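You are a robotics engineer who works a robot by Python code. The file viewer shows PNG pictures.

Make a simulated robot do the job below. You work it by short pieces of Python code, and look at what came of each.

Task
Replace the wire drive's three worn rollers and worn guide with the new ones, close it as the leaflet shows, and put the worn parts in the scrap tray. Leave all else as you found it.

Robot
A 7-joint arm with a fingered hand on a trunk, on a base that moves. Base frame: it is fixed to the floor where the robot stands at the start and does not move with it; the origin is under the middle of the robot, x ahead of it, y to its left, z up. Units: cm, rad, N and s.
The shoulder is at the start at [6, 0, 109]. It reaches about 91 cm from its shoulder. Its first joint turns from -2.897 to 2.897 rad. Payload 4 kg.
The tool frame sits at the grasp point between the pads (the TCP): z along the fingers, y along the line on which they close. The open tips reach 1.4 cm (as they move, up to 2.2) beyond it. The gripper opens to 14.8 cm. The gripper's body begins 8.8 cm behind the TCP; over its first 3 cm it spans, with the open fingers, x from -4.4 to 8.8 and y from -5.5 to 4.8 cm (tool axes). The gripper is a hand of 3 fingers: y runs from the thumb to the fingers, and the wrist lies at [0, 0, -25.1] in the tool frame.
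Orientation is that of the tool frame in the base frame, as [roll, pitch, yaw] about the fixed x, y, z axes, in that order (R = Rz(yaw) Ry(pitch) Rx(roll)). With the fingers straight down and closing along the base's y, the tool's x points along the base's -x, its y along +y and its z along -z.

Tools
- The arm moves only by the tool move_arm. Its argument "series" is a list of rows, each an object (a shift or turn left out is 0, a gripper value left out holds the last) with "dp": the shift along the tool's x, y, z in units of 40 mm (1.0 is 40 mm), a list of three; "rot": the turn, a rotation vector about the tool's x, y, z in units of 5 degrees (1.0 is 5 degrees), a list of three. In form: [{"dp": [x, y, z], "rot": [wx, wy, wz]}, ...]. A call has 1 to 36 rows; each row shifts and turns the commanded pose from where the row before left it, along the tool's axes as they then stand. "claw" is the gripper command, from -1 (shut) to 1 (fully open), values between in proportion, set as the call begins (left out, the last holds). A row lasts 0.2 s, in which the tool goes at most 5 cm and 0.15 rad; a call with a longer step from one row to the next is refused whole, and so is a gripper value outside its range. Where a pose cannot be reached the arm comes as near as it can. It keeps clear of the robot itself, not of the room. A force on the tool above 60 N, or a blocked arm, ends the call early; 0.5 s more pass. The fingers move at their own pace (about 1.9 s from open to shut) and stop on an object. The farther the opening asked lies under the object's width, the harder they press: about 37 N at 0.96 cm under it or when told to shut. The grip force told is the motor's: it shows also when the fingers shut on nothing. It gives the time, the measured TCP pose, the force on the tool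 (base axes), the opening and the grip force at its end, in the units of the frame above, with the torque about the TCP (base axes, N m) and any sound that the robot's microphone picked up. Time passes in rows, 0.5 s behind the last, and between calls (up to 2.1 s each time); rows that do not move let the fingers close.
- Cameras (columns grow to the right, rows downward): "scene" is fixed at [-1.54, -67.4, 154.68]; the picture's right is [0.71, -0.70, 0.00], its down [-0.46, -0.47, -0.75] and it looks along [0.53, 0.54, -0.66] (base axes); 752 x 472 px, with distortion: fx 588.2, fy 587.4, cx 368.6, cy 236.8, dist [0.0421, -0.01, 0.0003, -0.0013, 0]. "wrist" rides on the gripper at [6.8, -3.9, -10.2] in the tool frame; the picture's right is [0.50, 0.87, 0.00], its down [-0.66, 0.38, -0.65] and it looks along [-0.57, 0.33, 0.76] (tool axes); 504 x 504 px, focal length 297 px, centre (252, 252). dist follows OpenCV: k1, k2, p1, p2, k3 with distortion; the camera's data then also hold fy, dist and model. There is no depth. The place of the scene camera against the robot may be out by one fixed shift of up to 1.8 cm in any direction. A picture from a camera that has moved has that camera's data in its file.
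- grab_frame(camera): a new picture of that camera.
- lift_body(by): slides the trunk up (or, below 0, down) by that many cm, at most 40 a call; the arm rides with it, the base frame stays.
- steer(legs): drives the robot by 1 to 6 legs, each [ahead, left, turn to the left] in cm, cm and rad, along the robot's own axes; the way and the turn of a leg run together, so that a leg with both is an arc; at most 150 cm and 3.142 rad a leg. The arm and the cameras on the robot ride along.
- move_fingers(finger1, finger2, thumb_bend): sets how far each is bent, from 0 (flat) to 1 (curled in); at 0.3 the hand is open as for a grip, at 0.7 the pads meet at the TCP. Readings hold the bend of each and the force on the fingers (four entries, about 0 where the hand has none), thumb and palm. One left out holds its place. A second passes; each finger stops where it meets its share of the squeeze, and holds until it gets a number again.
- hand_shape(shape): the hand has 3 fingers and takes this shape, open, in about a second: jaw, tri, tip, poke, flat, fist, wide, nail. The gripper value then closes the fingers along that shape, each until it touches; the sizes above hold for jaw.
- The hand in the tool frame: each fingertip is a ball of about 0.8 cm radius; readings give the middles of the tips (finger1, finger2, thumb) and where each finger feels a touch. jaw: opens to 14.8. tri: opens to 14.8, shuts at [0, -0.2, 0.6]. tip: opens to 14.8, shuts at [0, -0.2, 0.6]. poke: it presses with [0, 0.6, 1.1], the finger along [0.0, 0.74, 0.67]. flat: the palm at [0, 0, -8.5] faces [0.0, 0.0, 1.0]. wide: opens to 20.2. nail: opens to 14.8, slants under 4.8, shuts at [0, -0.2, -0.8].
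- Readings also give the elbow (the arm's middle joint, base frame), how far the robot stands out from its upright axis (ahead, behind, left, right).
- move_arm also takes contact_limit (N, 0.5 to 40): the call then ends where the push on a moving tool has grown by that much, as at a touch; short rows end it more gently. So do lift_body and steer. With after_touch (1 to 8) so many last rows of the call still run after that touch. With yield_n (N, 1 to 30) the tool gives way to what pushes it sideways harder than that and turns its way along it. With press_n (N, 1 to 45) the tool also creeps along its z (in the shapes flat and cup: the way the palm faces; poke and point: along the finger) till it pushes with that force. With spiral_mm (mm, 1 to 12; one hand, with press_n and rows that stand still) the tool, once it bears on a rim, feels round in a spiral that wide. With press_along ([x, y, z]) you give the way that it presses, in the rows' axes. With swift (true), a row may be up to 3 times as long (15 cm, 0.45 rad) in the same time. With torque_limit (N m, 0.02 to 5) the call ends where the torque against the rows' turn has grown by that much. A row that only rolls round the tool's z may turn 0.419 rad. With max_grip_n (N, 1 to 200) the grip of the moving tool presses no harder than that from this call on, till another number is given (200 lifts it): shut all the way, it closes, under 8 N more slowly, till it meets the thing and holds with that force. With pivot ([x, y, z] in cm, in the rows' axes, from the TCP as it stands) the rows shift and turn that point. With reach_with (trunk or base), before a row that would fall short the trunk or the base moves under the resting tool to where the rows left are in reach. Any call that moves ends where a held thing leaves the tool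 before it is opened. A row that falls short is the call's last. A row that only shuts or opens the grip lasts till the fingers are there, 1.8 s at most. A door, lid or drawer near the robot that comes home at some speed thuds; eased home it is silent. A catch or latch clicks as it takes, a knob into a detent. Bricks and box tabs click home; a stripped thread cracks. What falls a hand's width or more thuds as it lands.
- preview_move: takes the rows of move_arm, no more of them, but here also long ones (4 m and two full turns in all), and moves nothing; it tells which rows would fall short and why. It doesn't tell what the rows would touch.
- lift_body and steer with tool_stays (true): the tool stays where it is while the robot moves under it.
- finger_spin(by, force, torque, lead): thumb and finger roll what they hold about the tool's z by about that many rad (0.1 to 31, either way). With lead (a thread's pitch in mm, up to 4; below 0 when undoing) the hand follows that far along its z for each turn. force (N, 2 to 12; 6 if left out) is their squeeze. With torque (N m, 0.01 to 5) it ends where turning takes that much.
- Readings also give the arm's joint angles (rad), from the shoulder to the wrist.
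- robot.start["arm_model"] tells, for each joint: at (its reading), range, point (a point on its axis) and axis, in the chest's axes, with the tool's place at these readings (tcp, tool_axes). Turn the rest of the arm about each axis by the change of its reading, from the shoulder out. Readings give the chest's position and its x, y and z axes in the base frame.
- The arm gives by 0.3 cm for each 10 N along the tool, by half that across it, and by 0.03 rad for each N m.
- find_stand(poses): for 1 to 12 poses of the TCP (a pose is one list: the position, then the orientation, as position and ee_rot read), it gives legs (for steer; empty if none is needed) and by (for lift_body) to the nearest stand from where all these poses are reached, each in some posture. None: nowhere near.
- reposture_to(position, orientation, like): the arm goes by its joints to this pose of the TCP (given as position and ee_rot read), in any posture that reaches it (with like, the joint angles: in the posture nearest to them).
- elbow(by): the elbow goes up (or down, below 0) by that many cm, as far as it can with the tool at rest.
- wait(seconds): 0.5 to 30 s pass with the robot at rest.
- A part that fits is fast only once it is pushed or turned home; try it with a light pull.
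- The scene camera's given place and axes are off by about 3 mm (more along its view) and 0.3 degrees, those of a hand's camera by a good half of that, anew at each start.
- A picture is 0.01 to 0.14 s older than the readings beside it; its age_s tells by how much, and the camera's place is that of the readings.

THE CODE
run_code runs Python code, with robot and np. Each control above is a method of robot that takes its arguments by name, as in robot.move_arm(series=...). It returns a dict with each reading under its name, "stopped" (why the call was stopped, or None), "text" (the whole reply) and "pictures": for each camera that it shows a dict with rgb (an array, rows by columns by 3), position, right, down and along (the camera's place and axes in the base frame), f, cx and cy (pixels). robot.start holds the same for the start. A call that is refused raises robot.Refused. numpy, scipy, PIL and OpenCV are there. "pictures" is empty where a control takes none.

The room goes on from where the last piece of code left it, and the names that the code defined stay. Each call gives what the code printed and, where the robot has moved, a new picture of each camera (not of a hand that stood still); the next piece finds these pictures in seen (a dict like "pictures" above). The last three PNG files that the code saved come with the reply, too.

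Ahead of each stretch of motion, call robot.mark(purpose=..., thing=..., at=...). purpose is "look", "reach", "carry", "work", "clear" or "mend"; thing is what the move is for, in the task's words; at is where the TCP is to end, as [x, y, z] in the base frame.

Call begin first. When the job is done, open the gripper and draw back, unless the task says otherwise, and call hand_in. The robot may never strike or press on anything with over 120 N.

Request:
begin()

```text
The code runs in /workdir/runs/start0.
t: 0.0
position: [32.05, -23.18, 113.61]
ee_rot: [-3.141, 0.0, 3.141]
force: [0.1, 0.1, 0.1]
moment: [0.02, 0.02, 0.0]
gripper_width: 14.8
finger_force: 0.0
shape: jaw
bend: [0.3, 0.3, 0.3]
finger forces: [0.1, 0.0, 0.0, 0.0, 0.0, 0.0]
fingertips: [[7.03, 4.06, 0.59], [-7.09, 4.07, 0.63], [0.0, -8.18, 0.58]]
joint angles: [-0.047, -0.044, -0.749, 1.841, -0.031, 1.333, -2.265]
elbow: [7.38, -2.32, 142.65]
trunk travel left (down, up): [-52.5, 6.5]
robot x, y, heading: [-0.07, 0.04, 0.002]
stands out: [40.3, 28.5, 30.5, 32.3]
chest position: [-0.1, -0.03, 108.97]
chest axes: [[1.0, 0.0, 0.0], [0.0, 1.0, 0.0], [0.0, 0.0, 1.0]]
at 0 s; pictures: scene, wrist
```

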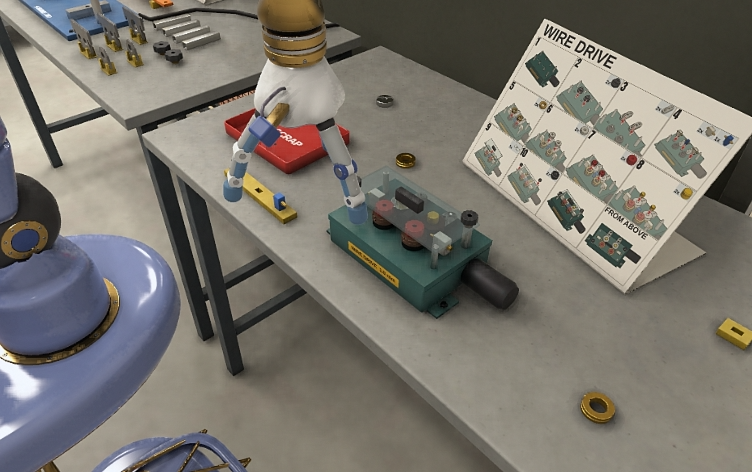

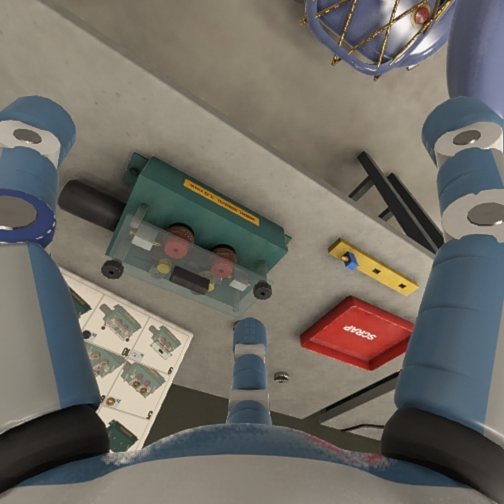

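```python
from PIL import Image
import cv2, os
print(robot.start.keys())
print(robot.start['arm_model'])
P=robot.start['pictures']
for k,v in P.items():
    print(k,{a:(b if a!='rgb' else b.shape) for a,b in v.items()})
def crop(pic,box,s,name):
    im=Image.fromarray(pic['rgb']).crop(box)
    im=im.resize((int(im.width*s),int(im.height*s)),Image.LANCZOS); im.save(name)
crop(P['scene'],(450,10,752,300),4.5,'a.png')
crop(P['scene'],(310,140,530,330),6,'b.png')
crop(P['wrist'],(40,130,430,460),3.5,'c.png')
```

```text
dict_keys(['stopped', 'text', 't', 'position', 'ee_rot', 'force', 'moment', 'gripper_width', 'finger_force', 'shape', 'bend', 'finger forces', 'fingertips', 'joint angles', 'elbow', 'trunk travel left (down, up)', 'robot x, y, heading', 'stands out', 'chest position', 'chest axes', 'pictures', 'arm_model'])
{'at': [-0.0466, -0.04381, -0.74927, 1.84062, -0.03124, 1.33273, -2.26596], 'range': [[-2.86234, 2.86234], [-1.46608, 2.05949], [-2.56563, 2.56563], [0.03491, 2.56563], [-2.86234, 2.86234], [-2.00713, 2.00713], [-3.00197, 3.00197]], 'point': [[6.0, 0.0, -16.17], [6.0, 0.0, 0.02], [5.56, -0.02, 10.11], [7.31, -2.43, 33.76], [15.63, -9.51, 34.87], [32.04, -23.19, 29.7], [32.04, -23.2, 22.7]], 'axis': [[0.0, 0.0, -1.0], [-0.0466, 0.9989, 0.0], [-0.0437, -0.0021, 0.999], [0.6456, 0.7631, 0.0298], [0.7465, -0.6223, -0.2354], [0.6402, 0.7682, -0.0005], [0.0, -0.0007, -1.0]], 'slides': [False, False, False, False, False, False, False], 'tcp': [32.04, -23.21, 4.63], 'tool_axes': [[-1.0, -0.0003, 0.0], [-0.0003, 1.0, -0.0007], [0.0, -0.0007, -1.0]]}
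scene {'position': array([ -1.54, -67.4 , 154.68]), 'right': array([ 0.7139, -0.7002,  0.    ]), 'down': array([-0.4626, -0.4717, -0.7507]), 'along': array([ 0.5256,  0.5359, -0.6607]), 'f': 588.2, 'cx': 368.6, 'cy': 236.8, 'fy': 587.4, 'dist': array([ 0.0421, -0.01  ,  0.0003, -0.0013,  0.    ]), 'model': 'radial', 'age_s': 0.105, 'rgb': (472, 752, 3)}
wrist {'position': array([ 25.38, -27.09, 123.82]), 'right': array([-5.005e-01,  8.658e-01, -3.000e-04]), 'down': array([0.6557, 0.3793, 0.6528]), 'along': array([ 0.5653,  0.3266, -0.7575]), 'f': 296.6, 'cx': 252.0, 'cy': 252.0, 'age_s': 0.023, 'rgb': (504, 504, 3)}
at 0 s; pictures: a.png, b.png, c.png
```

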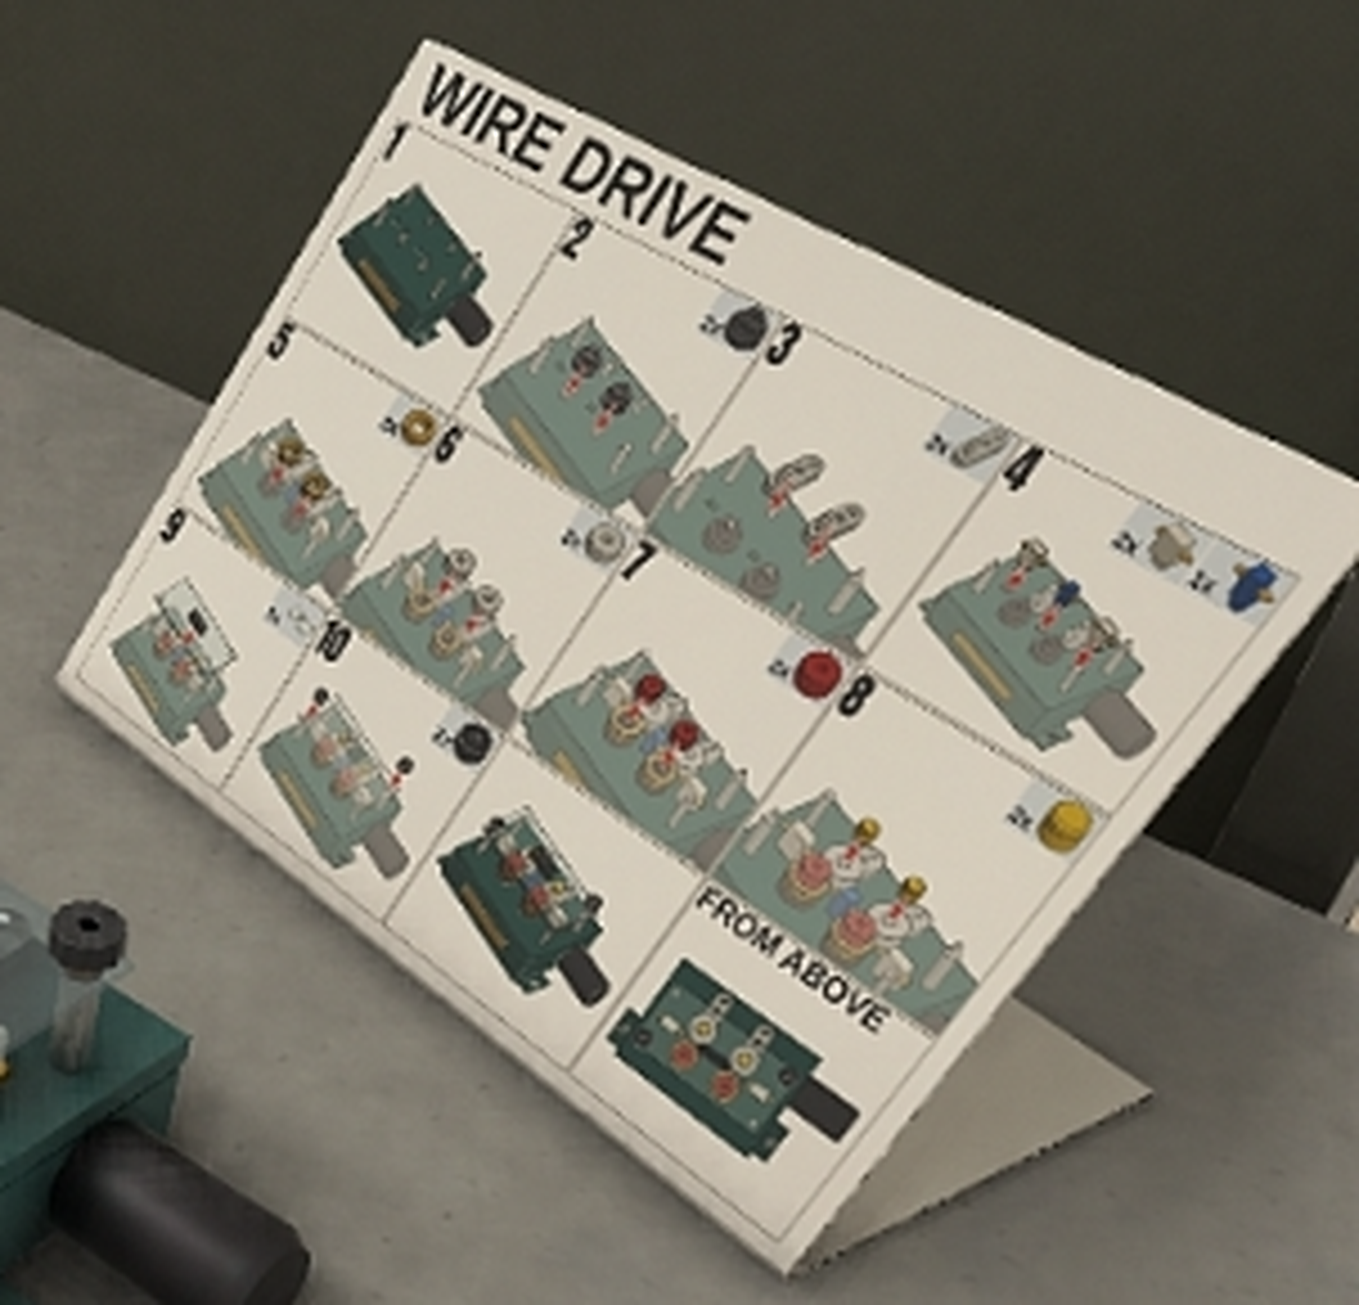

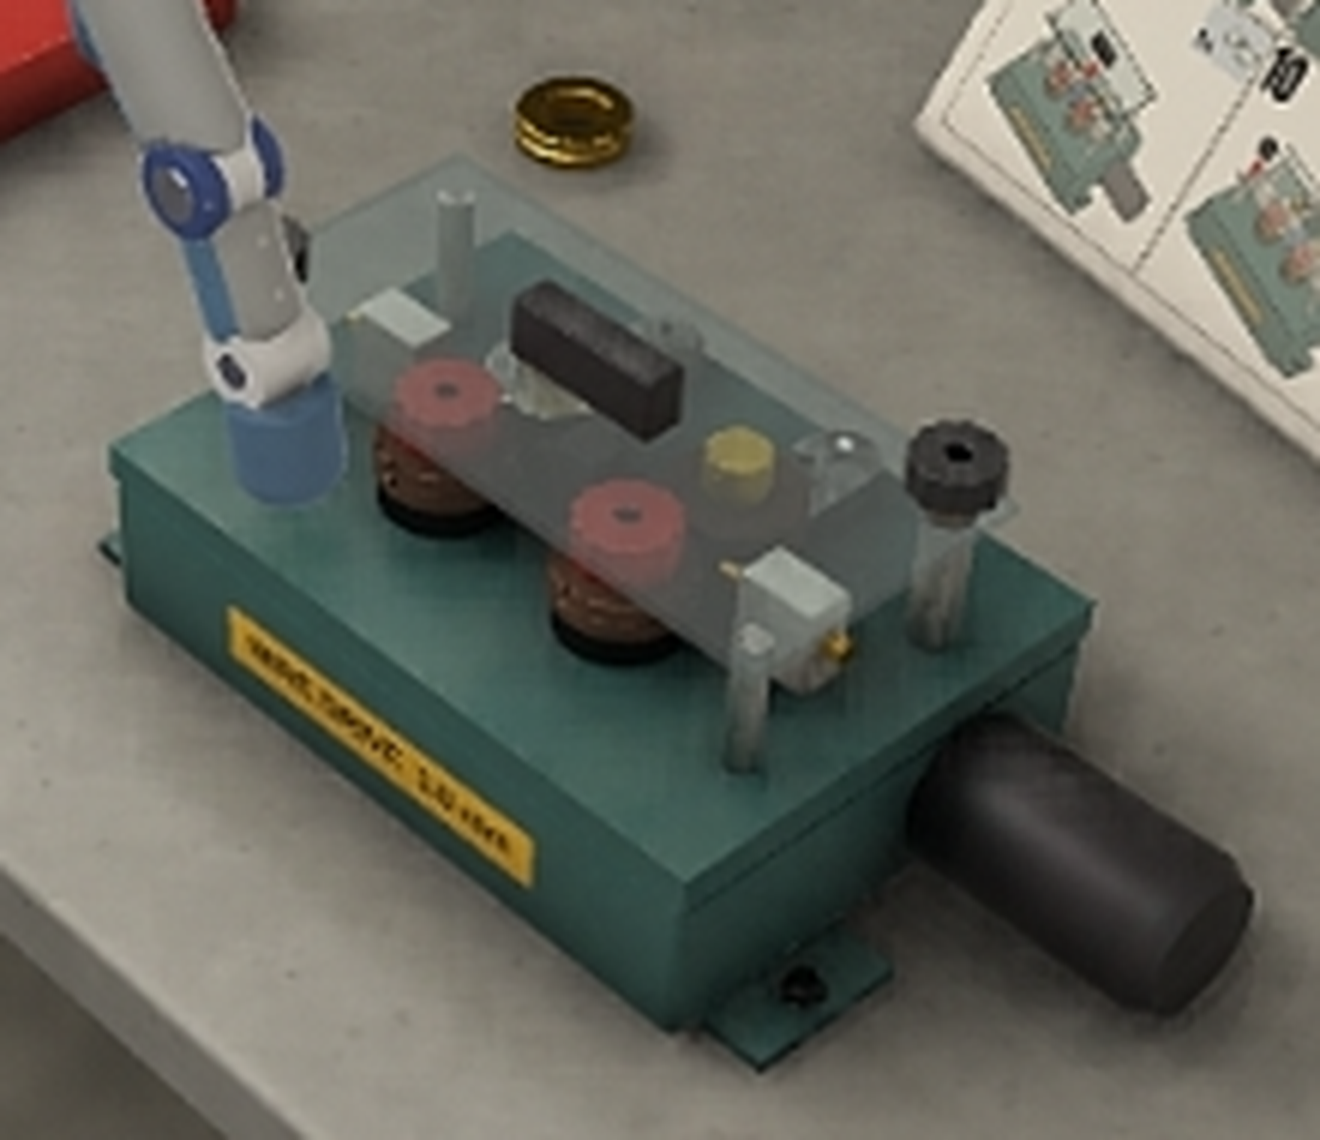

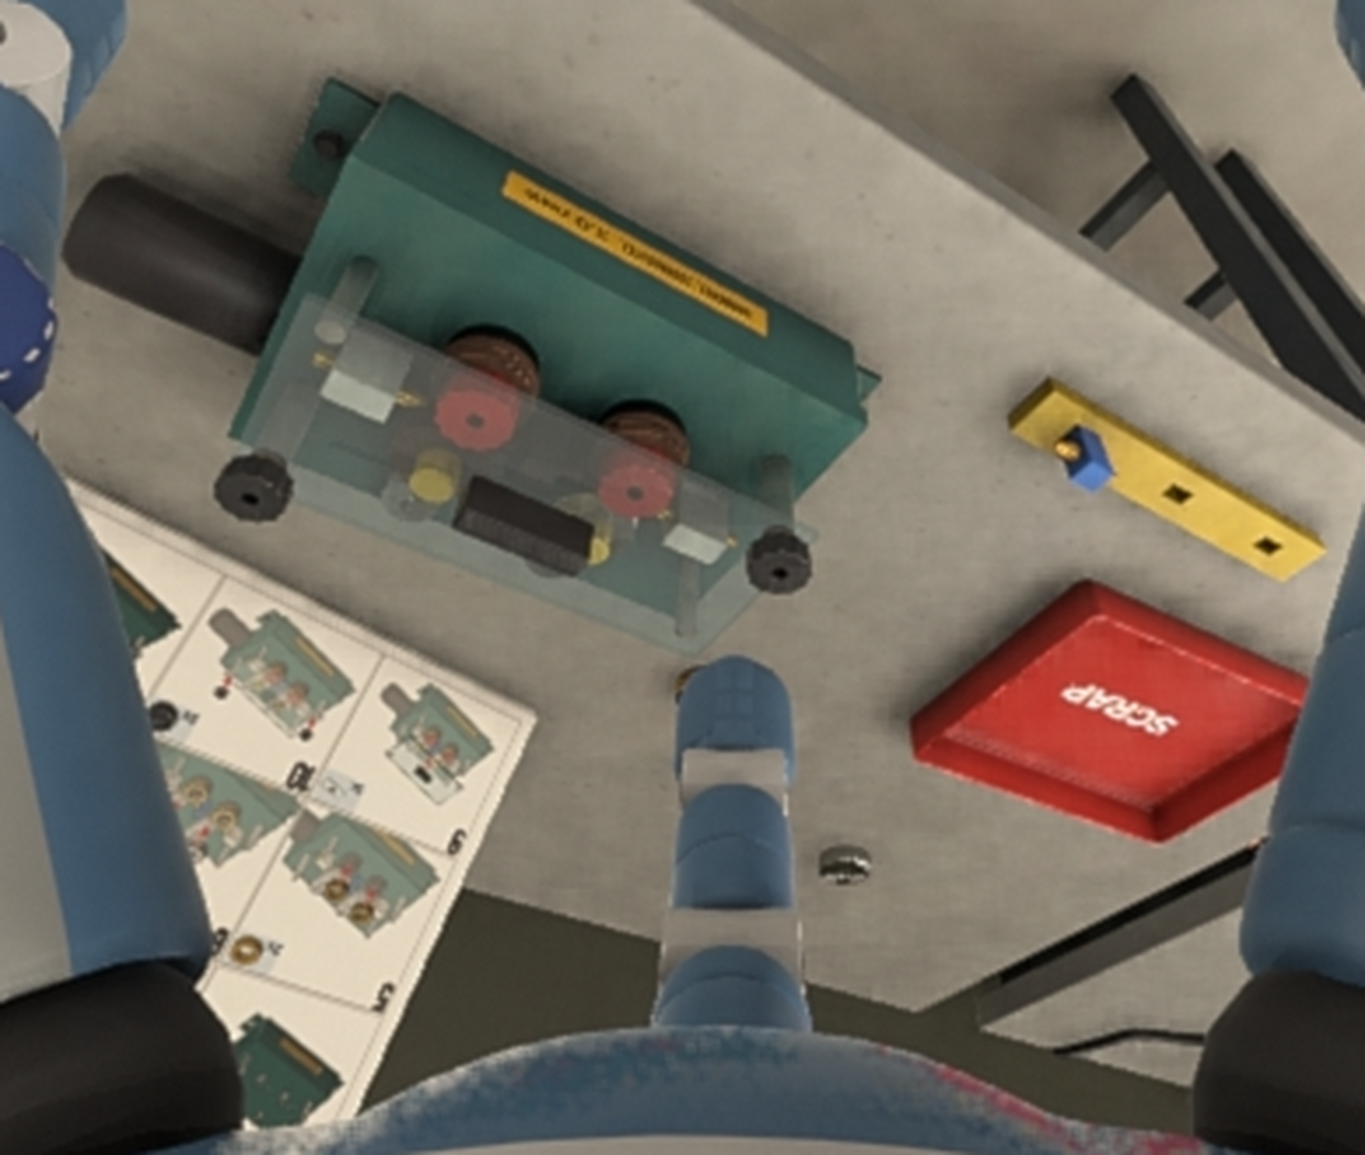

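```python
from scipy.spatial.transform import Rotation as Rot
def ray(pic,u,v):
    if 'dist' in pic and pic.get('dist') is not None:
        K=np.array([[pic['f'],0,pic['cx']],[0,pic.get('fy',pic['f']),pic['cy']],[0,0,1]])
        x,y=cv2.undistortPoints(np.array([[[u,v]]],float),K,np.array(pic['dist']))[0,0]
    else:
        x=(u-pic['cx'])/pic['f'];y=(v-pic['cy'])/pic['f']
    d=x*np.array(pic['right'])+y*np.array(pic['down'])+np.array(pic['along'])
    return np.array(pic['position'],float),d/np.linalg.norm(d)
def proj(pic,p):
    p=np.atleast_2d(np.array(p,float))-pic['position']
    c=np.stack([p@pic['right'],p@pic['down'],p@pic['along']],1)
    if 'dist' in pic and pic.get('dist') is not None:
        K=np.array([[pic['f'],0,pic['cx']],[0,pic.get('fy',pic['f']),pic['cy']],[0,0,1]])
        return cv2.projectPoints(c.reshape(-1,1,3),np.zeros(3),np.zeros(3),K,np.array(pic['dist']))[0].reshape(-1,2).squeeze()
    return np.stack([pic['cx']+pic['f']*c[:,0]/c[:,2],pic['cy']+pic['f']*c[:,1]/c[:,2]],1).squeeze()
def onz(pic,u,v,z):
    o,d=ray(pic,u,v);return o+d*(z-o[2])/d[2]
def tri(*obs):
    A=np.zeros((3,3));b=np.zeros(3);rs=[]
    for pic,u,v in obs:
        o,d=ray(pic,u,v);M=np.eye(3)-np.outer(d,d);A+=M;b+=M@o;rs.append((o,M))
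    p=np.linalg.solve(A,b)
    return p.round(2),[round(float(np.linalg.norm(M@(p-o))),2) for o,M in rs]
S0=P['scene'];W0=P['wrist']
def sb(x,y):return (S0,310+x/6-0.5,140+y/6-0.5)
def wc(x,y):return (W0,40+x/3.5-0.5,130+y/3.5-0.5)
print('nutR',tri(sb(958,452),wc(251,498)))
print('redR',tri(sb(627,515),wc(475,420)))
print('redL',tri(sb(447,391),wc(634,493)))
print('yelR',tri(sb(740,450),wc(431,482)))
print('corner top near R',tri(sb(686,882),wc(352,157)))
print('corner top near L',tri(sb(110,445),wc(866,420)))
print('corner top far R',tri(sb(1095,603),wc(230,435)))
print('foot',tri(sb(760,1068),wc(330,80)))
print('leaf corner',tri(sb(915,125),wc(537,712)))
print('steel',tri((S0,385,100),wc(845,862)))
src=np.float32([[425,40],[1400,490],[790,1275],[55,683]])/4.5+np.float32([450,10])
H=cv2.getPerspectiveTransform(src,np.float32([[0,0],[1600,0],[1600,1250],[0,1250]]))
Image.fromarray(cv2.warpPerspective(S0['rgb'],H,(1600,1250),flags=cv2.INTER_CUBIC)).save('a.png')
crop(S0,(560,290,752,440),6,'b.png')
crop(S0,(200,80,430,240),6,'c.png')
```

```text
nutR (array([ 56.72, -29.17,  98.29]), [0.69, 0.69])
redR (array([ 50.76, -23.5 ,  96.56]), [0.56, 0.56])
redL (array([ 50.48, -17.39,  97.29]), [0.54, 0.54])
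yelR (array([ 54.83, -23.76,  96.33]), [0.68, 0.68])
corner top near R (array([ 45.48, -30.53,  92.52]), [0.39, 0.39])
corner top near L (array([ 43.63, -11.9 ,  96.55]), [0.31, 0.31])
corner top far R (array([ 60.87, -31.31,  92.03]), [0.69, 0.69])
foot (array([ 46.38, -32.71,  86.84]), [0.34, 0.34])
leaf corner (array([ 80.75, -10.07,  87.07]), [1.08, 1.08])
steel (array([89.56, 19.57, 85.62]), [1.23, 1.23])
at 0 s; pictures: a.png, b.png, c.png
```

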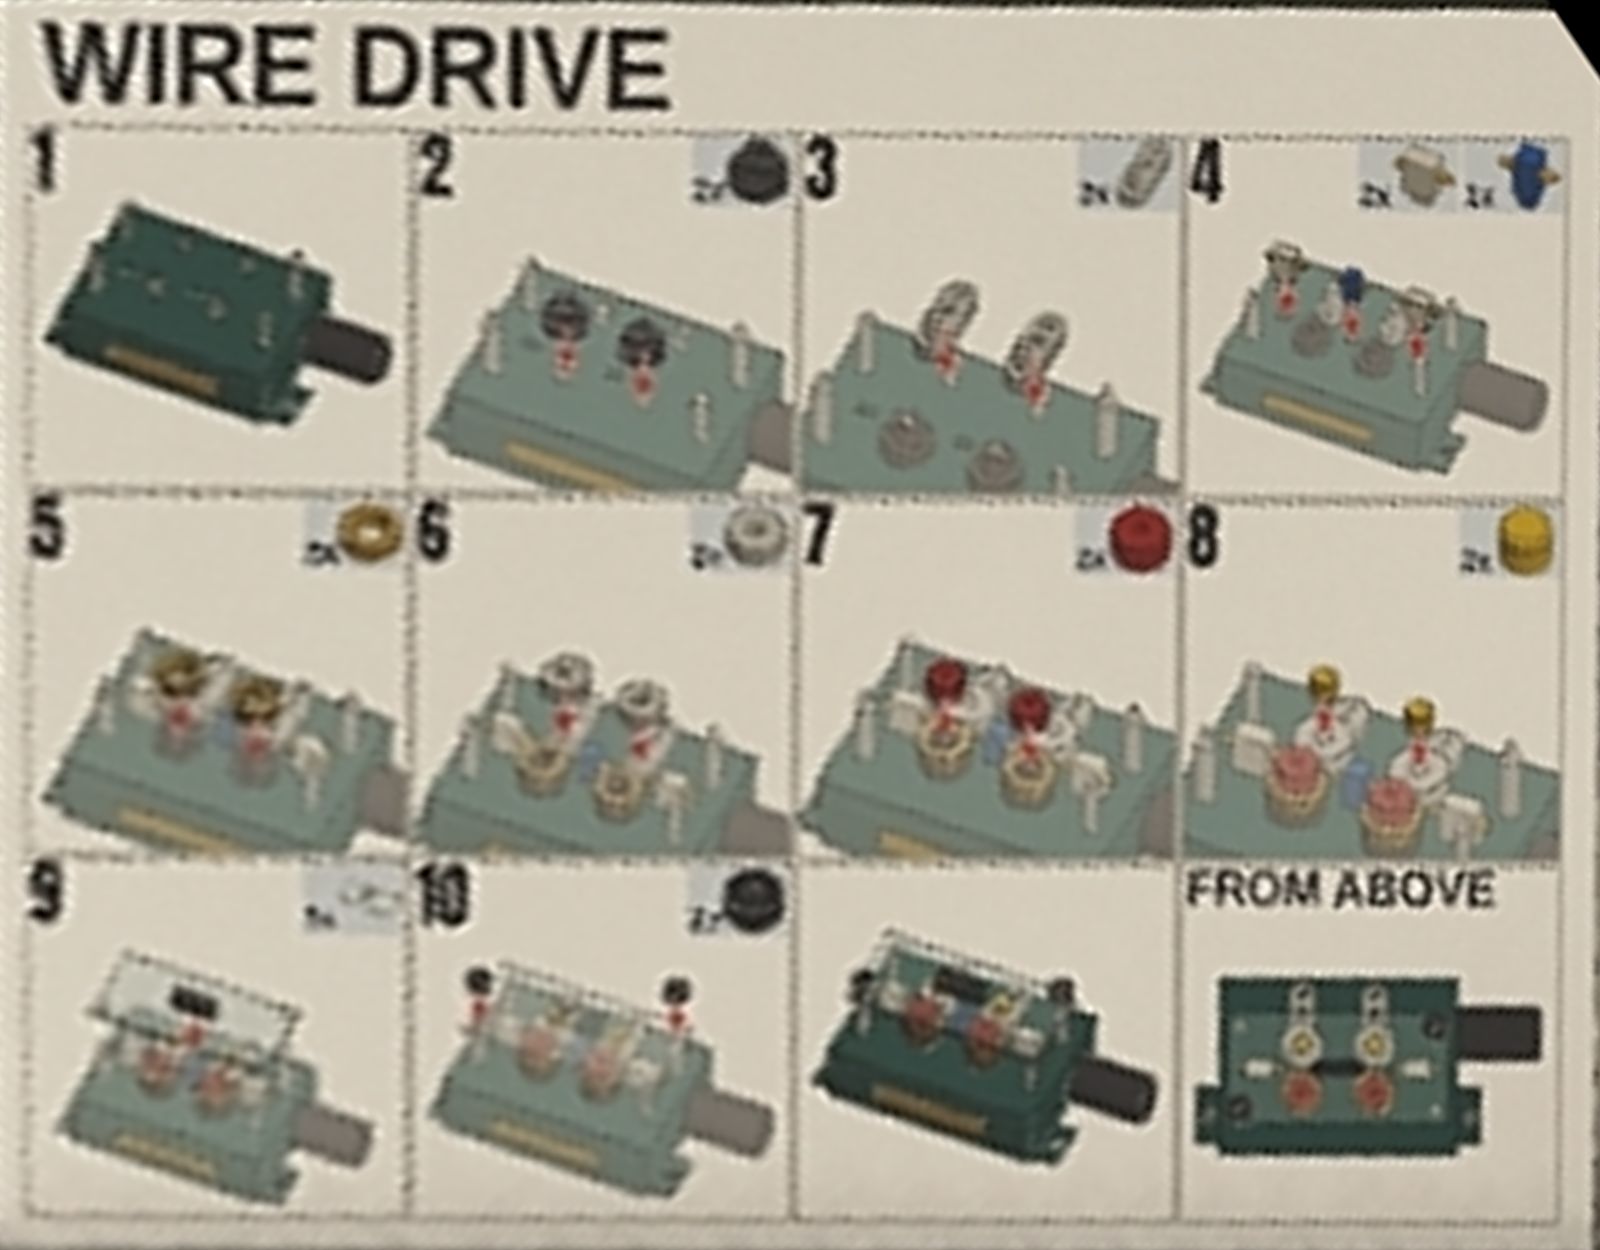

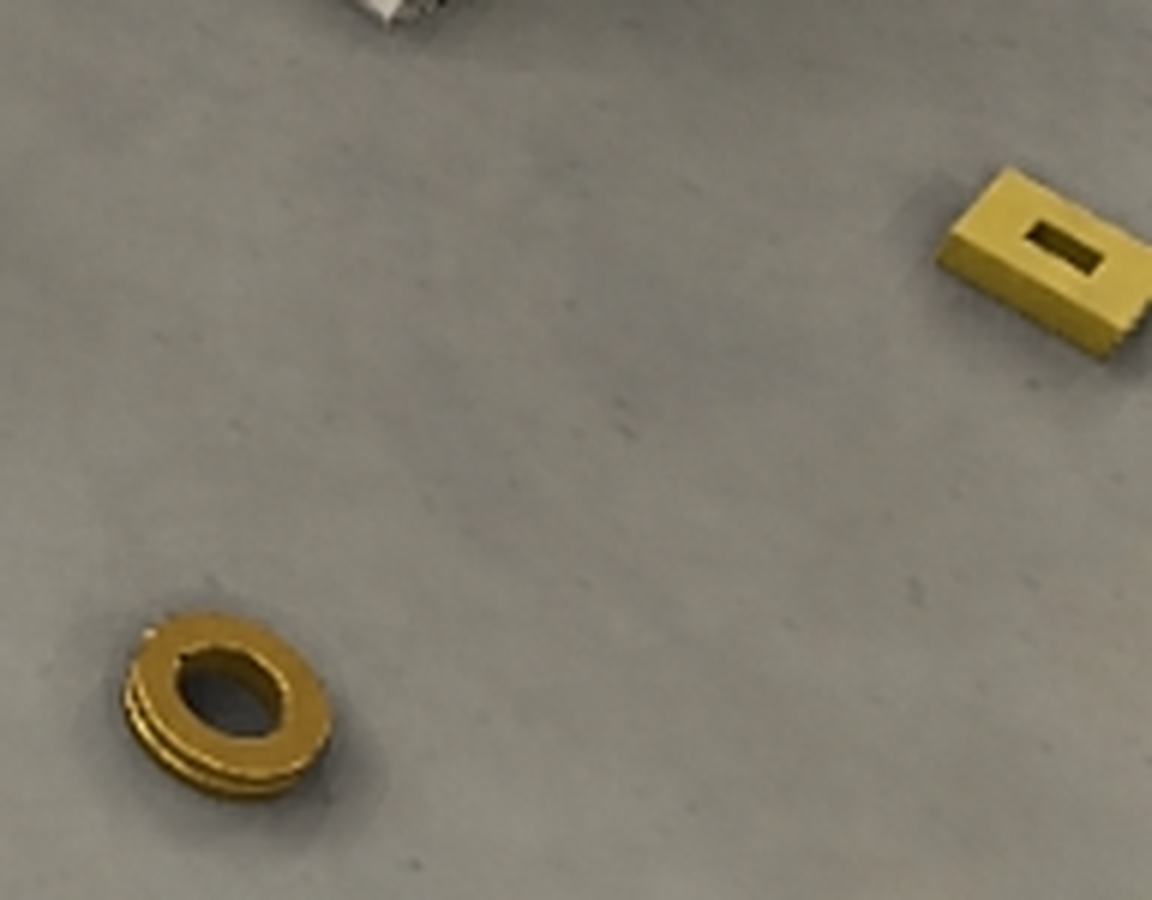

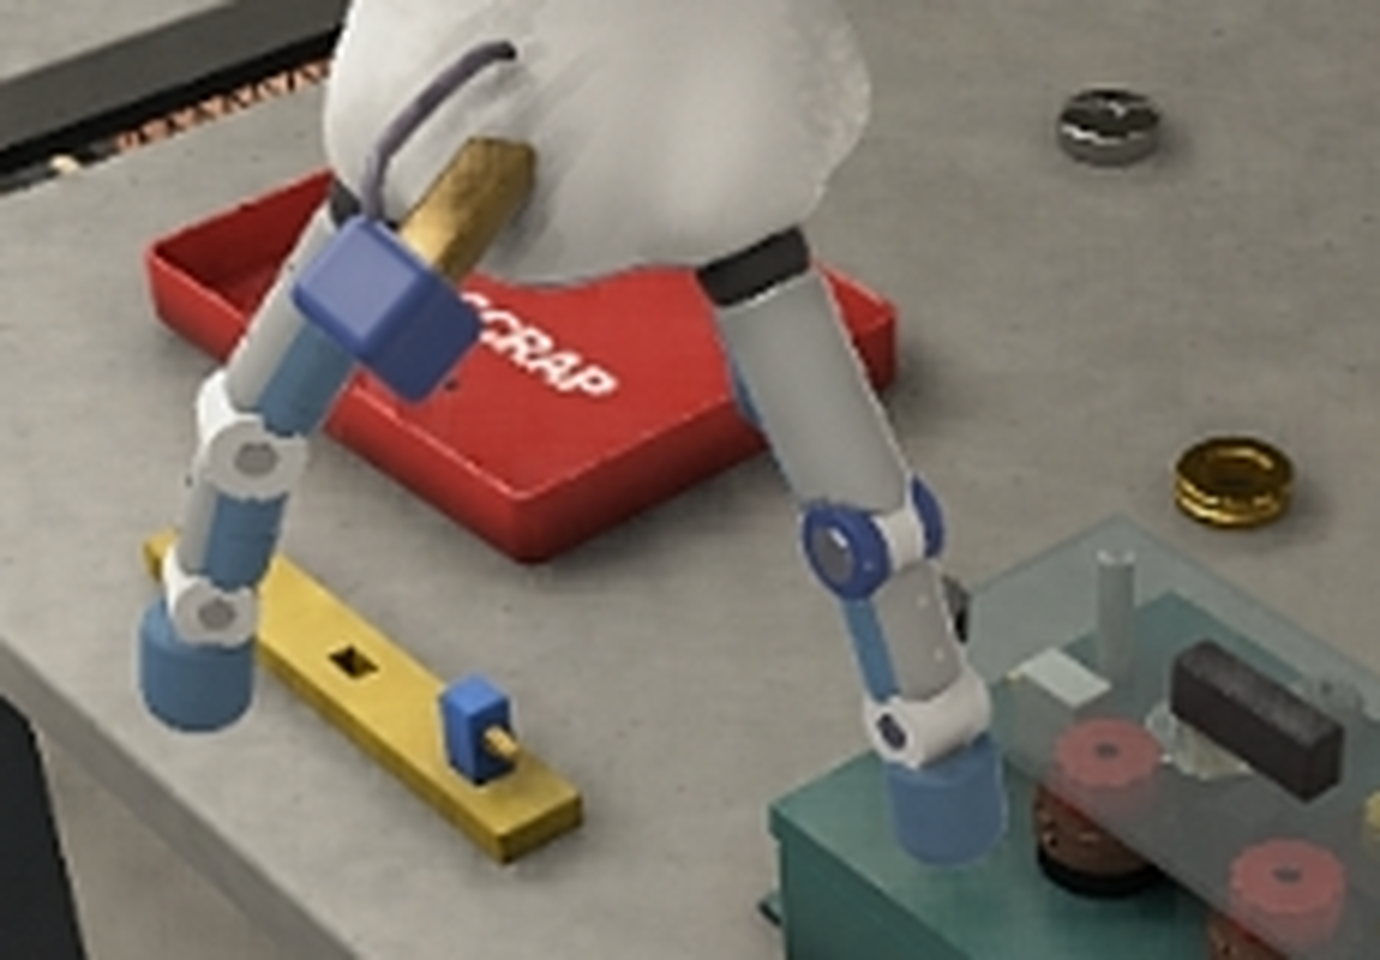

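```python
def pose(r): return np.array(r['position'],float),Rot.from_euler('xyz',r['ee_rot']).as_matrix()
p,R=pose(robot.start)
tips=np.array(robot.start['fingertips'])@R.T+p
print(tips,proj(S0,tips),proj(W0,tips))
from PIL import ImageDraw
def overlay(pic,box,s,name,pts=[],lines=[]):
    im=Image.fromarray(pic['rgb']).crop(box)
    im=im.resize((int(im.width*s),int(im.height*s)),Image.BICUBIC);d=ImageDraw.Draw(im)
    f=lambda q:((q[0]+0.5-box[0])*s,(q[1]+0.5-box[1])*s)
    for q in pts:
        x,y=f(proj(pic,q));d.line([x-6,y,x+6,y],fill=(0,255,0));d.line([x,y-6,x,y+6],fill=(0,255,0))
    for L in lines:
        d.line([f(q) for q in proj(pic,L)],fill=(0,255,255))
    im.save(name)
overlay(S0,(200,130,400,250),7,'a.png',tips)
overlay(W0,(0,0,504,504),2.5,'b.png',tips)
for z in (85,86,87):
    print(z,[onz(S0,u,v,z).round(1) for u,v in [(385,103),(405,162),(598,408),(280,208),(735,335),(143,137),(503,470),(289,172)]])
    print(z,[onz(W0,u,v,z).round(1) for u,v in [(281.5,376),(350,257),(134,153)]])
```

```text
[[ 25.0224072  -19.11618474 113.01759393]
 [ 39.14241063 -19.11457671 112.97758801]
 [ 32.04515189 -31.36034087 113.03484801]] [[238.5841967  203.69544248]
 [331.06878592 155.92604198]
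 [357.11819508 225.19921588]] [[450.55517591 132.57970601]
 [252.3235506  331.28077504]
 [ 54.228566   131.31194796]]
85 [array([91. , 21.3, 85. ]), array([76. ,  0.7, 85. ]), array([ 51.5, -57.2,  85. ]), array([47.7,  6.8, 85. ]), array([ 77.4, -64.9,  85. ]), array([41.8, 47.6, 85. ]), array([ 35.3, -53.5,  85. ]), array([56.3, 14.9, 85. ])]
85 [array([88.6, 18.7, 85. ]), array([46.7,  5.1, 85. ]), array([ 47.1, -32.8,  85. ])]
86 [array([89.7, 20. , 86. ]), array([74.9, -0.2, 86. ]), array([ 50.8, -57.3,  86. ]), array([47. ,  5.7, 86. ]), array([ 76.2, -65. ,  86. ]), array([41.2, 46. , 86. ]), array([ 34.8, -53.7,  86. ]), array([55.5, 13.7, 86. ])]
86 [array([87. , 17.5, 86. ]), array([46.2,  4.3, 86. ]), array([ 46.5, -32.7,  86. ])]
87 [array([88.3, 18.7, 87. ]), array([73.7, -1.2, 87. ]), array([ 50. , -57.5,  87. ]), array([46.3,  4.7, 87. ]), array([ 75.1, -65. ,  87. ]), array([40.5, 44.3, 87. ]), array([ 34.2, -53.9,  87. ]), array([54.7, 12.5, 87. ])]
87 [array([85.4, 16.3, 87. ]), array([45.6,  3.4, 87. ]), array([ 46. , -32.5,  87. ])]
at 0 s; pictures: a.png, b.png
```

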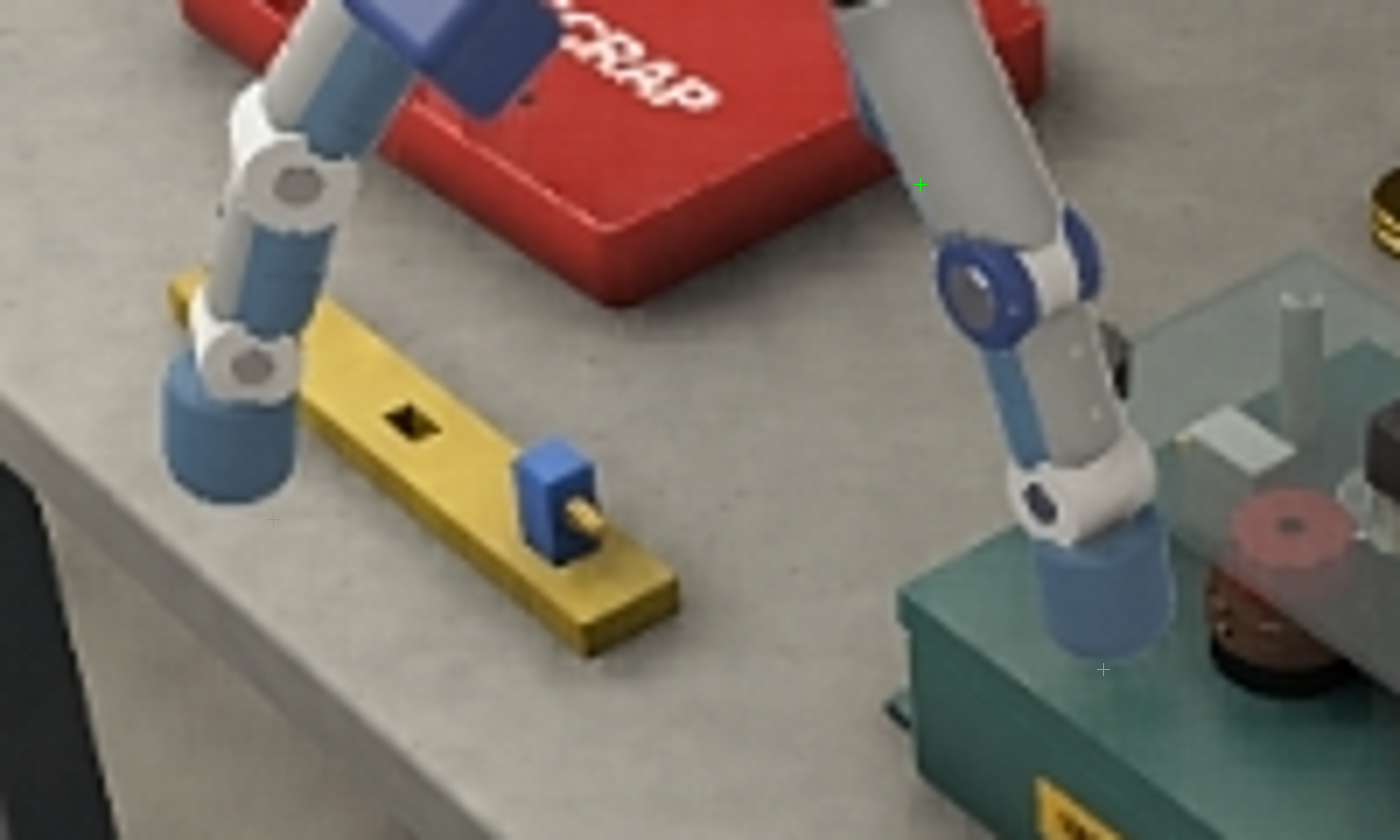

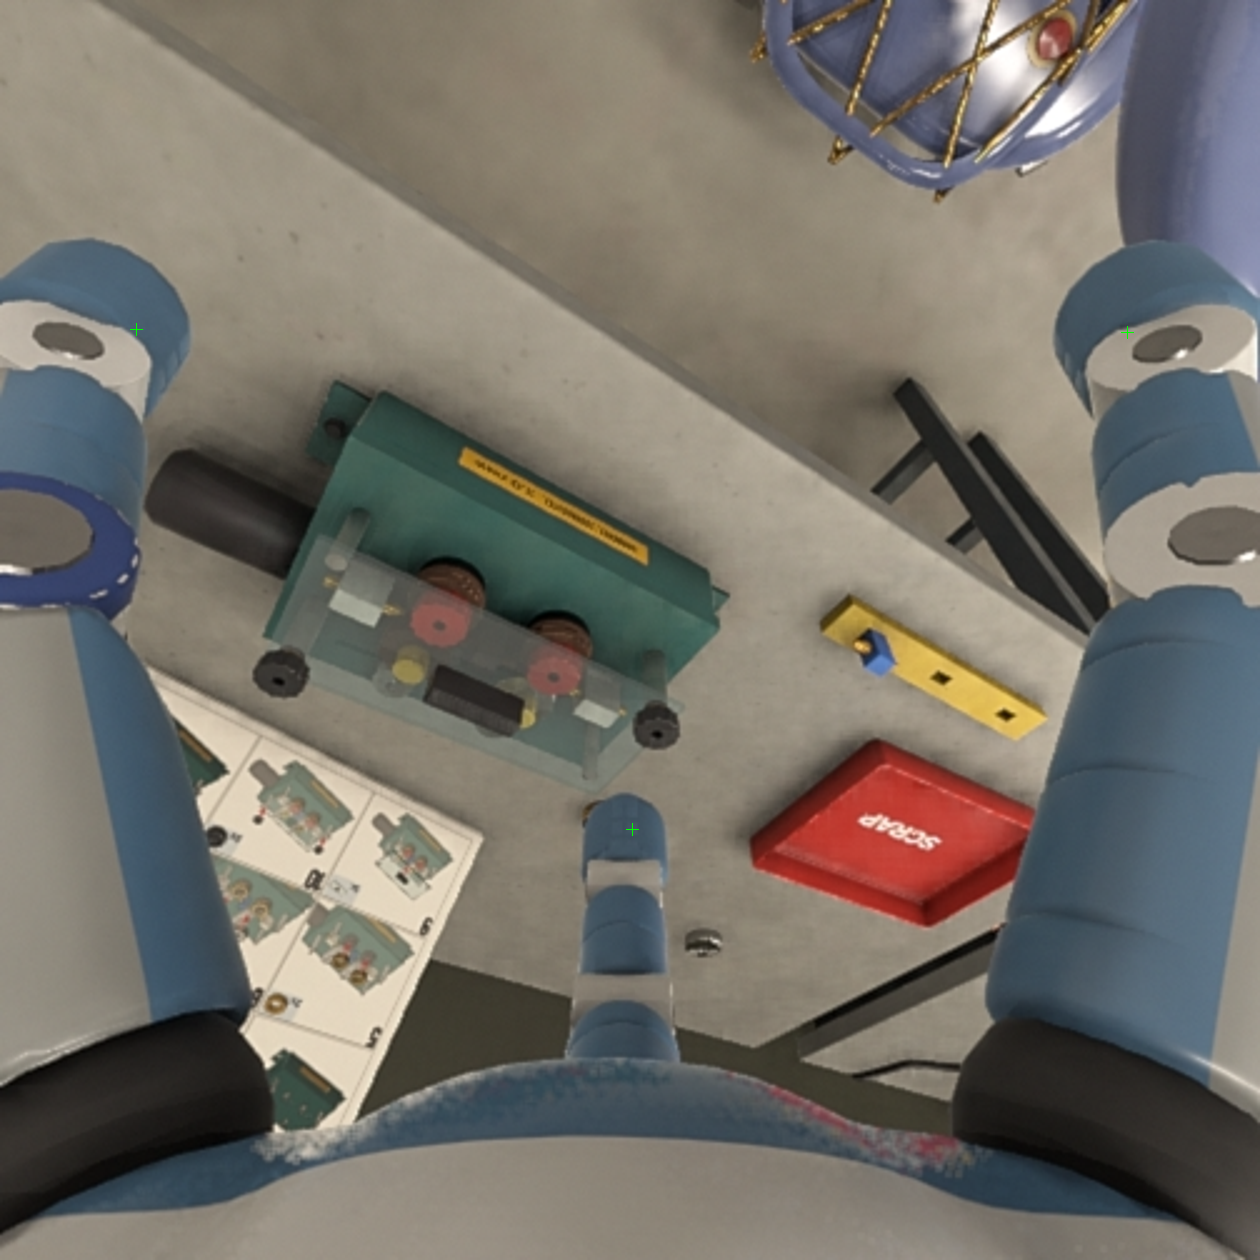

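```python
from scipy.optimize import least_squares
rim=[(180,300),(171,349),(150,381),(100,424),(50,448),(155,260),(120,240),(80,234)]
for z in (70,75,80,85,90,95,100):
    q=np.array([onz(S0,u,v,z) for u,v in rim]);print(z,np.hypot(q[:,0],q[:,1]).round(1))
crop(S0,(0,100,330,472),3.5,'a.png')
dn=[np.pi,0,np.pi]
for pt in ([88,18.5,87],[74.5,-1,87],[50,-57.5,87],[46,4,89],[57,-29,98],[50,-11,98],[60,17,91]):
    r=robot.find_stand(poses=[pt+dn]);print(pt,r.get('text'))
```

```text
70 [30.1 20.  13.6  4.1  3.2 39.8 46.6 50.7]
75 [26.7 18.3 13.1  6.2  4.7 34.8 40.6 44.1]
80 [23.9 17.5 13.8  9.5  8.1 30.1 34.8 37.6]
85 [21.8 17.9 15.7 13.1 11.9 25.9 29.2 31.2]
90 [20.9 19.3 18.3 16.9 15.8 22.4 24.1 25.1]
95 [21.2 21.5 21.4 20.8 19.8 20.1 19.8 19.4]
100 [22.6 24.3 24.8 24.6 23.7 19.4 16.9 14.7]
[88, 18.5, 87] legs: [[37.5, 7.5, 0.0]]
by: -20.0
[74.5, -1, 87] legs: [[15.0, 0.0, 0.0]]
by: 0.0
[50, -57.5, 87] legs: [[15.0, -15.0, 0.0]]
by: 0.0
[46, 4, 89] legs: []
by: 0.0
[57, -29, 98] legs: [[7.5, -7.5, 0.0]]
by: 0.0
[50, -11, 98] legs: []
by: 0.0
[60, 17, 91] legs: [[7.5, 0.0, 0.0]]
by: 0.0
at 0 s; pictures: scene, wrist, a.png
```

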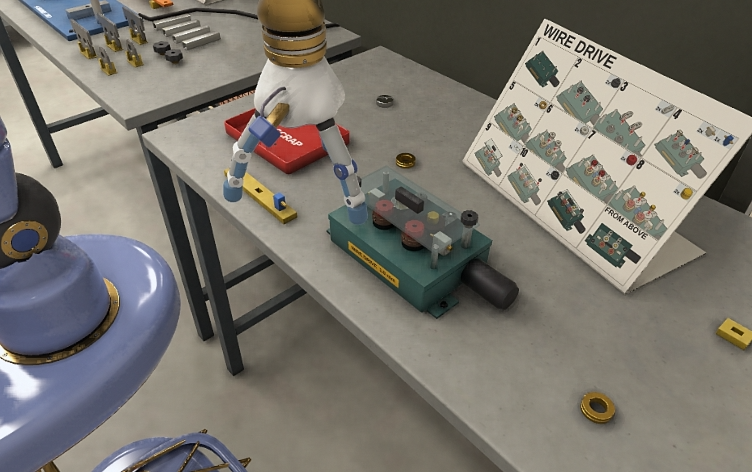

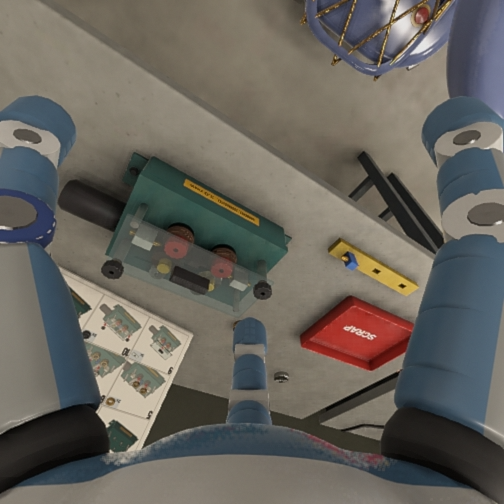

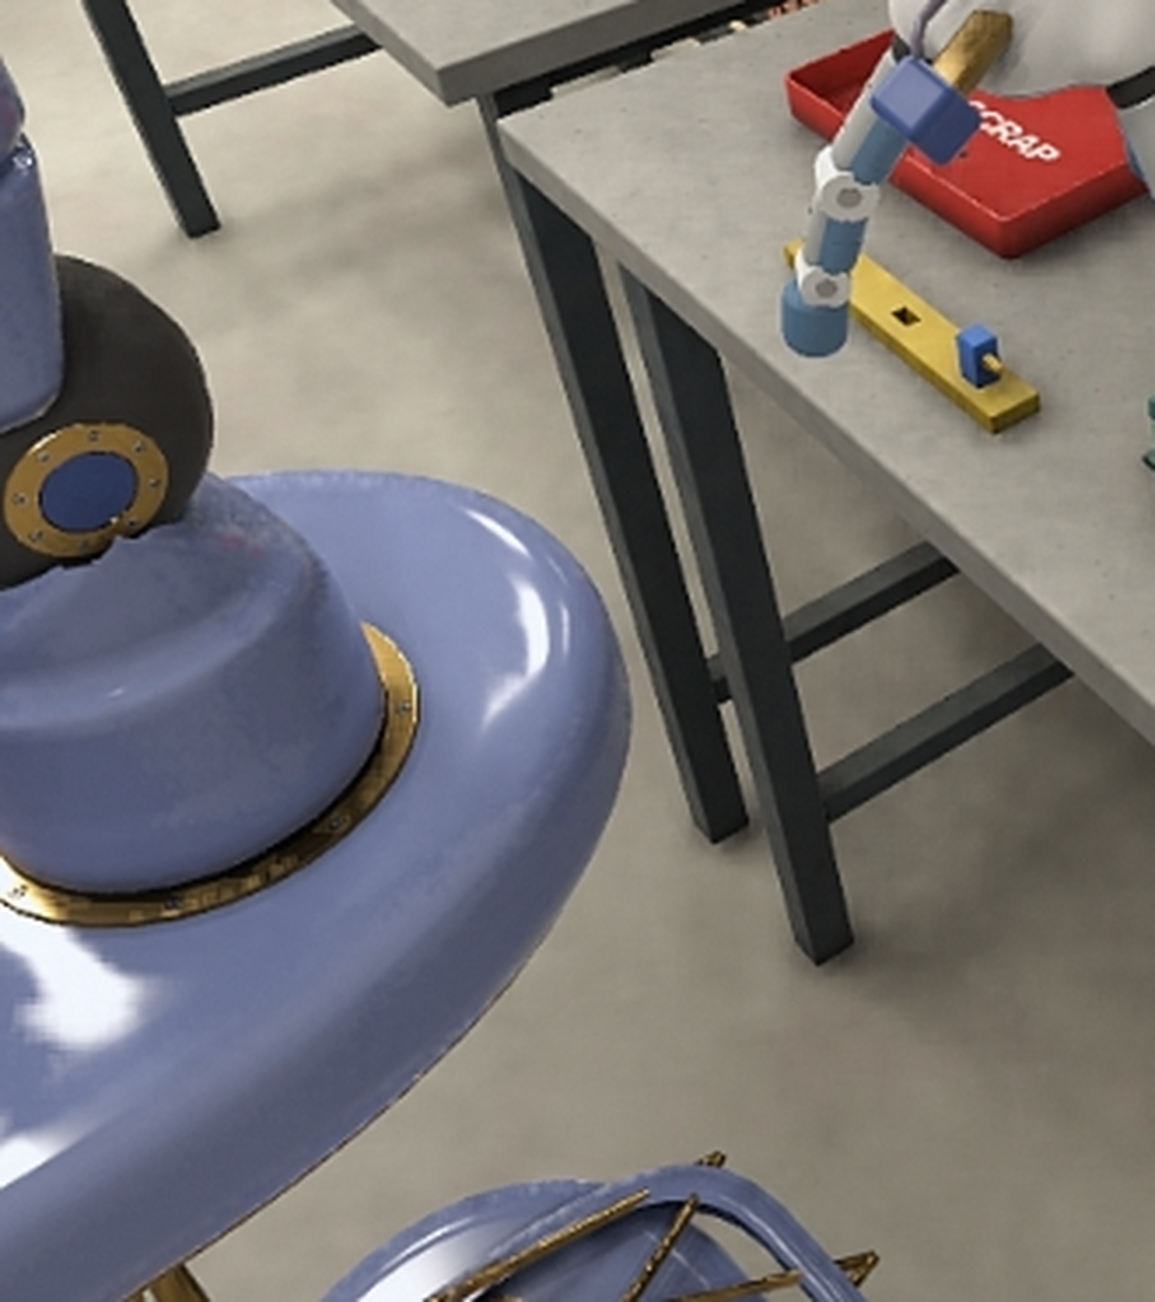

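```python
for z in (86,87):
    print(z,[onz(W0,u/2.5,v/2.5,z).round(1) for u,v in [(100,5),(500,275),(870,497),(1085,632)]])
print([onz(S0,u,v,0).round(1) for u,v in [(235,375),(205,340)]])
print([onz(W0,u/2.5,v/2.5,z).round(1) for z in (0,10,20,30) for u,v in [(908,382),(940,188),(830,140)]])
print([onz(W0,u/2.5,v/2.5,z).round(1) for z in (85,90,95) for u,v in [(1118,170),(1140,10)]])
dn=[np.pi,0,np.pi]
for pt in ([88,18.5,87],[88,18.5,92]):
  for pit in (0,0.15,0.3):
    Rr=Rot.from_euler('y',-pit)*Rot.from_euler('xyz',dn)
    r=robot.find_stand(poses=[pt+list(Rr.as_euler('xyz'))]);print(pt,pit,r.get('text'))
```

```text
86 [array([ 36.1, -44.8,  86. ]), array([ 37.4, -27.3,  86. ]), array([37.7, -3.8, 86. ]), array([38.4, 15.9, 86. ])]
87 [array([ 35.8, -44.3,  87. ]), array([ 37. , -27.3,  87. ]), array([37.4, -4.4, 87. ]), array([38. , 14.7, 87. ])]
[array([45.8, 40.5,  0. ]), array([46.8, 59. ,  0. ])]
[array([45.5, 39.4,  0. ]), array([21.6, 22.8,  0. ]), array([25.1,  5.1,  0. ]), array([43.8, 34.1, 10. ]), array([21.9, 18.8, 10. ]), array([25.1,  2.5, 10. ]), array([42.2, 28.7, 20. ]), array([22.2, 14.8, 20. ]), array([25.1, -0.1, 20. ]), array([40.6, 23.3, 30. ]), array([22.5, 10.7, 30. ]), array([25.1, -2.7, 30. ])]
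[array([19.7, -5. , 85. ]), array([15.6, -9.1, 85. ]), array([20.4, -7.9, 90. ]), array([ 16.9, -11.4,  90. ]), array([ 21.1, -10.7,  95. ]), array([ 18.1, -13.7,  95. ])]
[88, 18.5, 87] 0 legs: [[37.5, 7.5, 0.0]]
by: -20.0
[88, 18.5, 87] 0.15 legs: [[37.5, 0.0, 0.0]]
by: -20.0
[88, 18.5, 87] 0.3 legs: [[30.0, 0.0, 0.0]]
by: -20.0
[88, 18.5, 92] 0 legs: [[37.5, 7.5, 0.0]]
by: -20.0
[88, 18.5, 92] 0.15 legs: [[37.5, 0.0, 0.0]]
by: -20.0
[88, 18.5, 92] 0.3 legs: [[30.0, 7.5, 0.0]]
by: -20.0
at 0 s; pictures: scene, wrist
```

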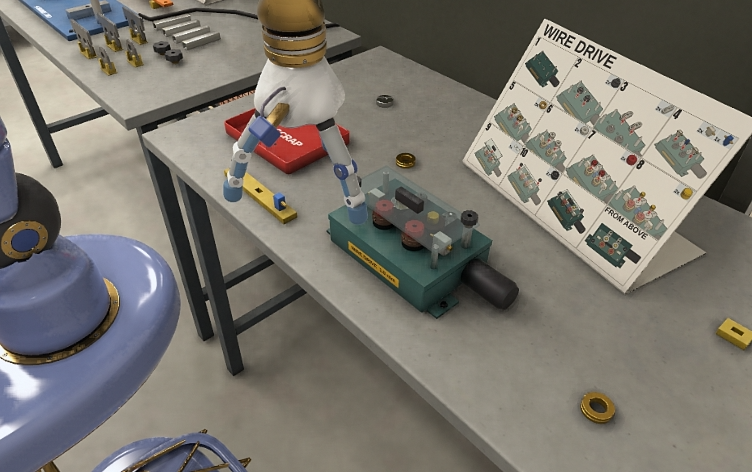

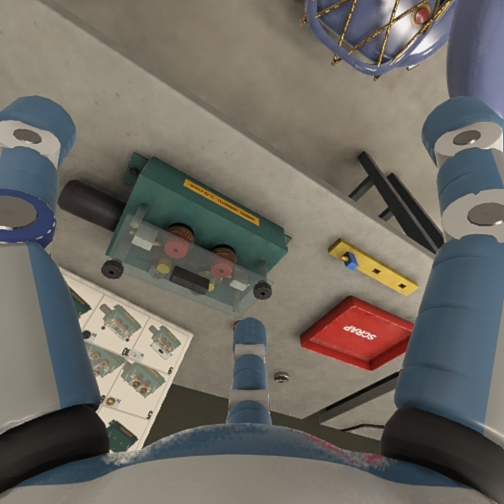

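```python
def rows_to(p0,R0,p1,R1,n):
    rv=Rot.from_matrix(R0.T@R1).as_rotvec();rows=[];Rc=R0.copy()
    for i in range(n):
        dp=Rc.T@((np.array(p1,float)-p0)/n)
        rows.append({'dp':(dp/4).tolist(),'rot':(np.degrees(rv/n)/5).tolist()})
        Rc=Rc@Rot.from_rotvec(rv/n).as_matrix()
    return rows
p,R=pose(robot.start)
for x in (60,64,67,70,72):
    r=robot.preview_move(series=rows_to(p,R,[x,0,87],R,10));print(x,r['text'])
```

```text
60 every row is in reach
fingertips at the last pose, as now bent (base frame): [[52.8, 4.1, 86.4], [67.0, 4.1, 86.4], [59.9, -8.2, 86.4]]
64 every row is in reach
fingertips at the last pose, as now bent (base frame): [[56.8, 4.1, 86.4], [71.0, 4.1, 86.4], [63.9, -8.2, 86.4]]
67 every row is in reach
fingertips at the last pose, as now bent (base frame): [[59.8, 4.1, 86.4], [74.0, 4.1, 86.4], [66.9, -8.2, 86.4]]
70 every row is in reach
fingertips at the last pose, as now bent (base frame): [[62.8, 4.1, 86.4], [77.0, 4.1, 86.4], [69.9, -8.2, 86.4]]
72 every row is in reach
fingertips at the last pose, as now bent (base frame): [[64.8, 4.1, 86.4], [79.0, 4.1, 86.4], [71.9, -8.2, 86.4]]
at 0 s; pictures: scene, wrist
```

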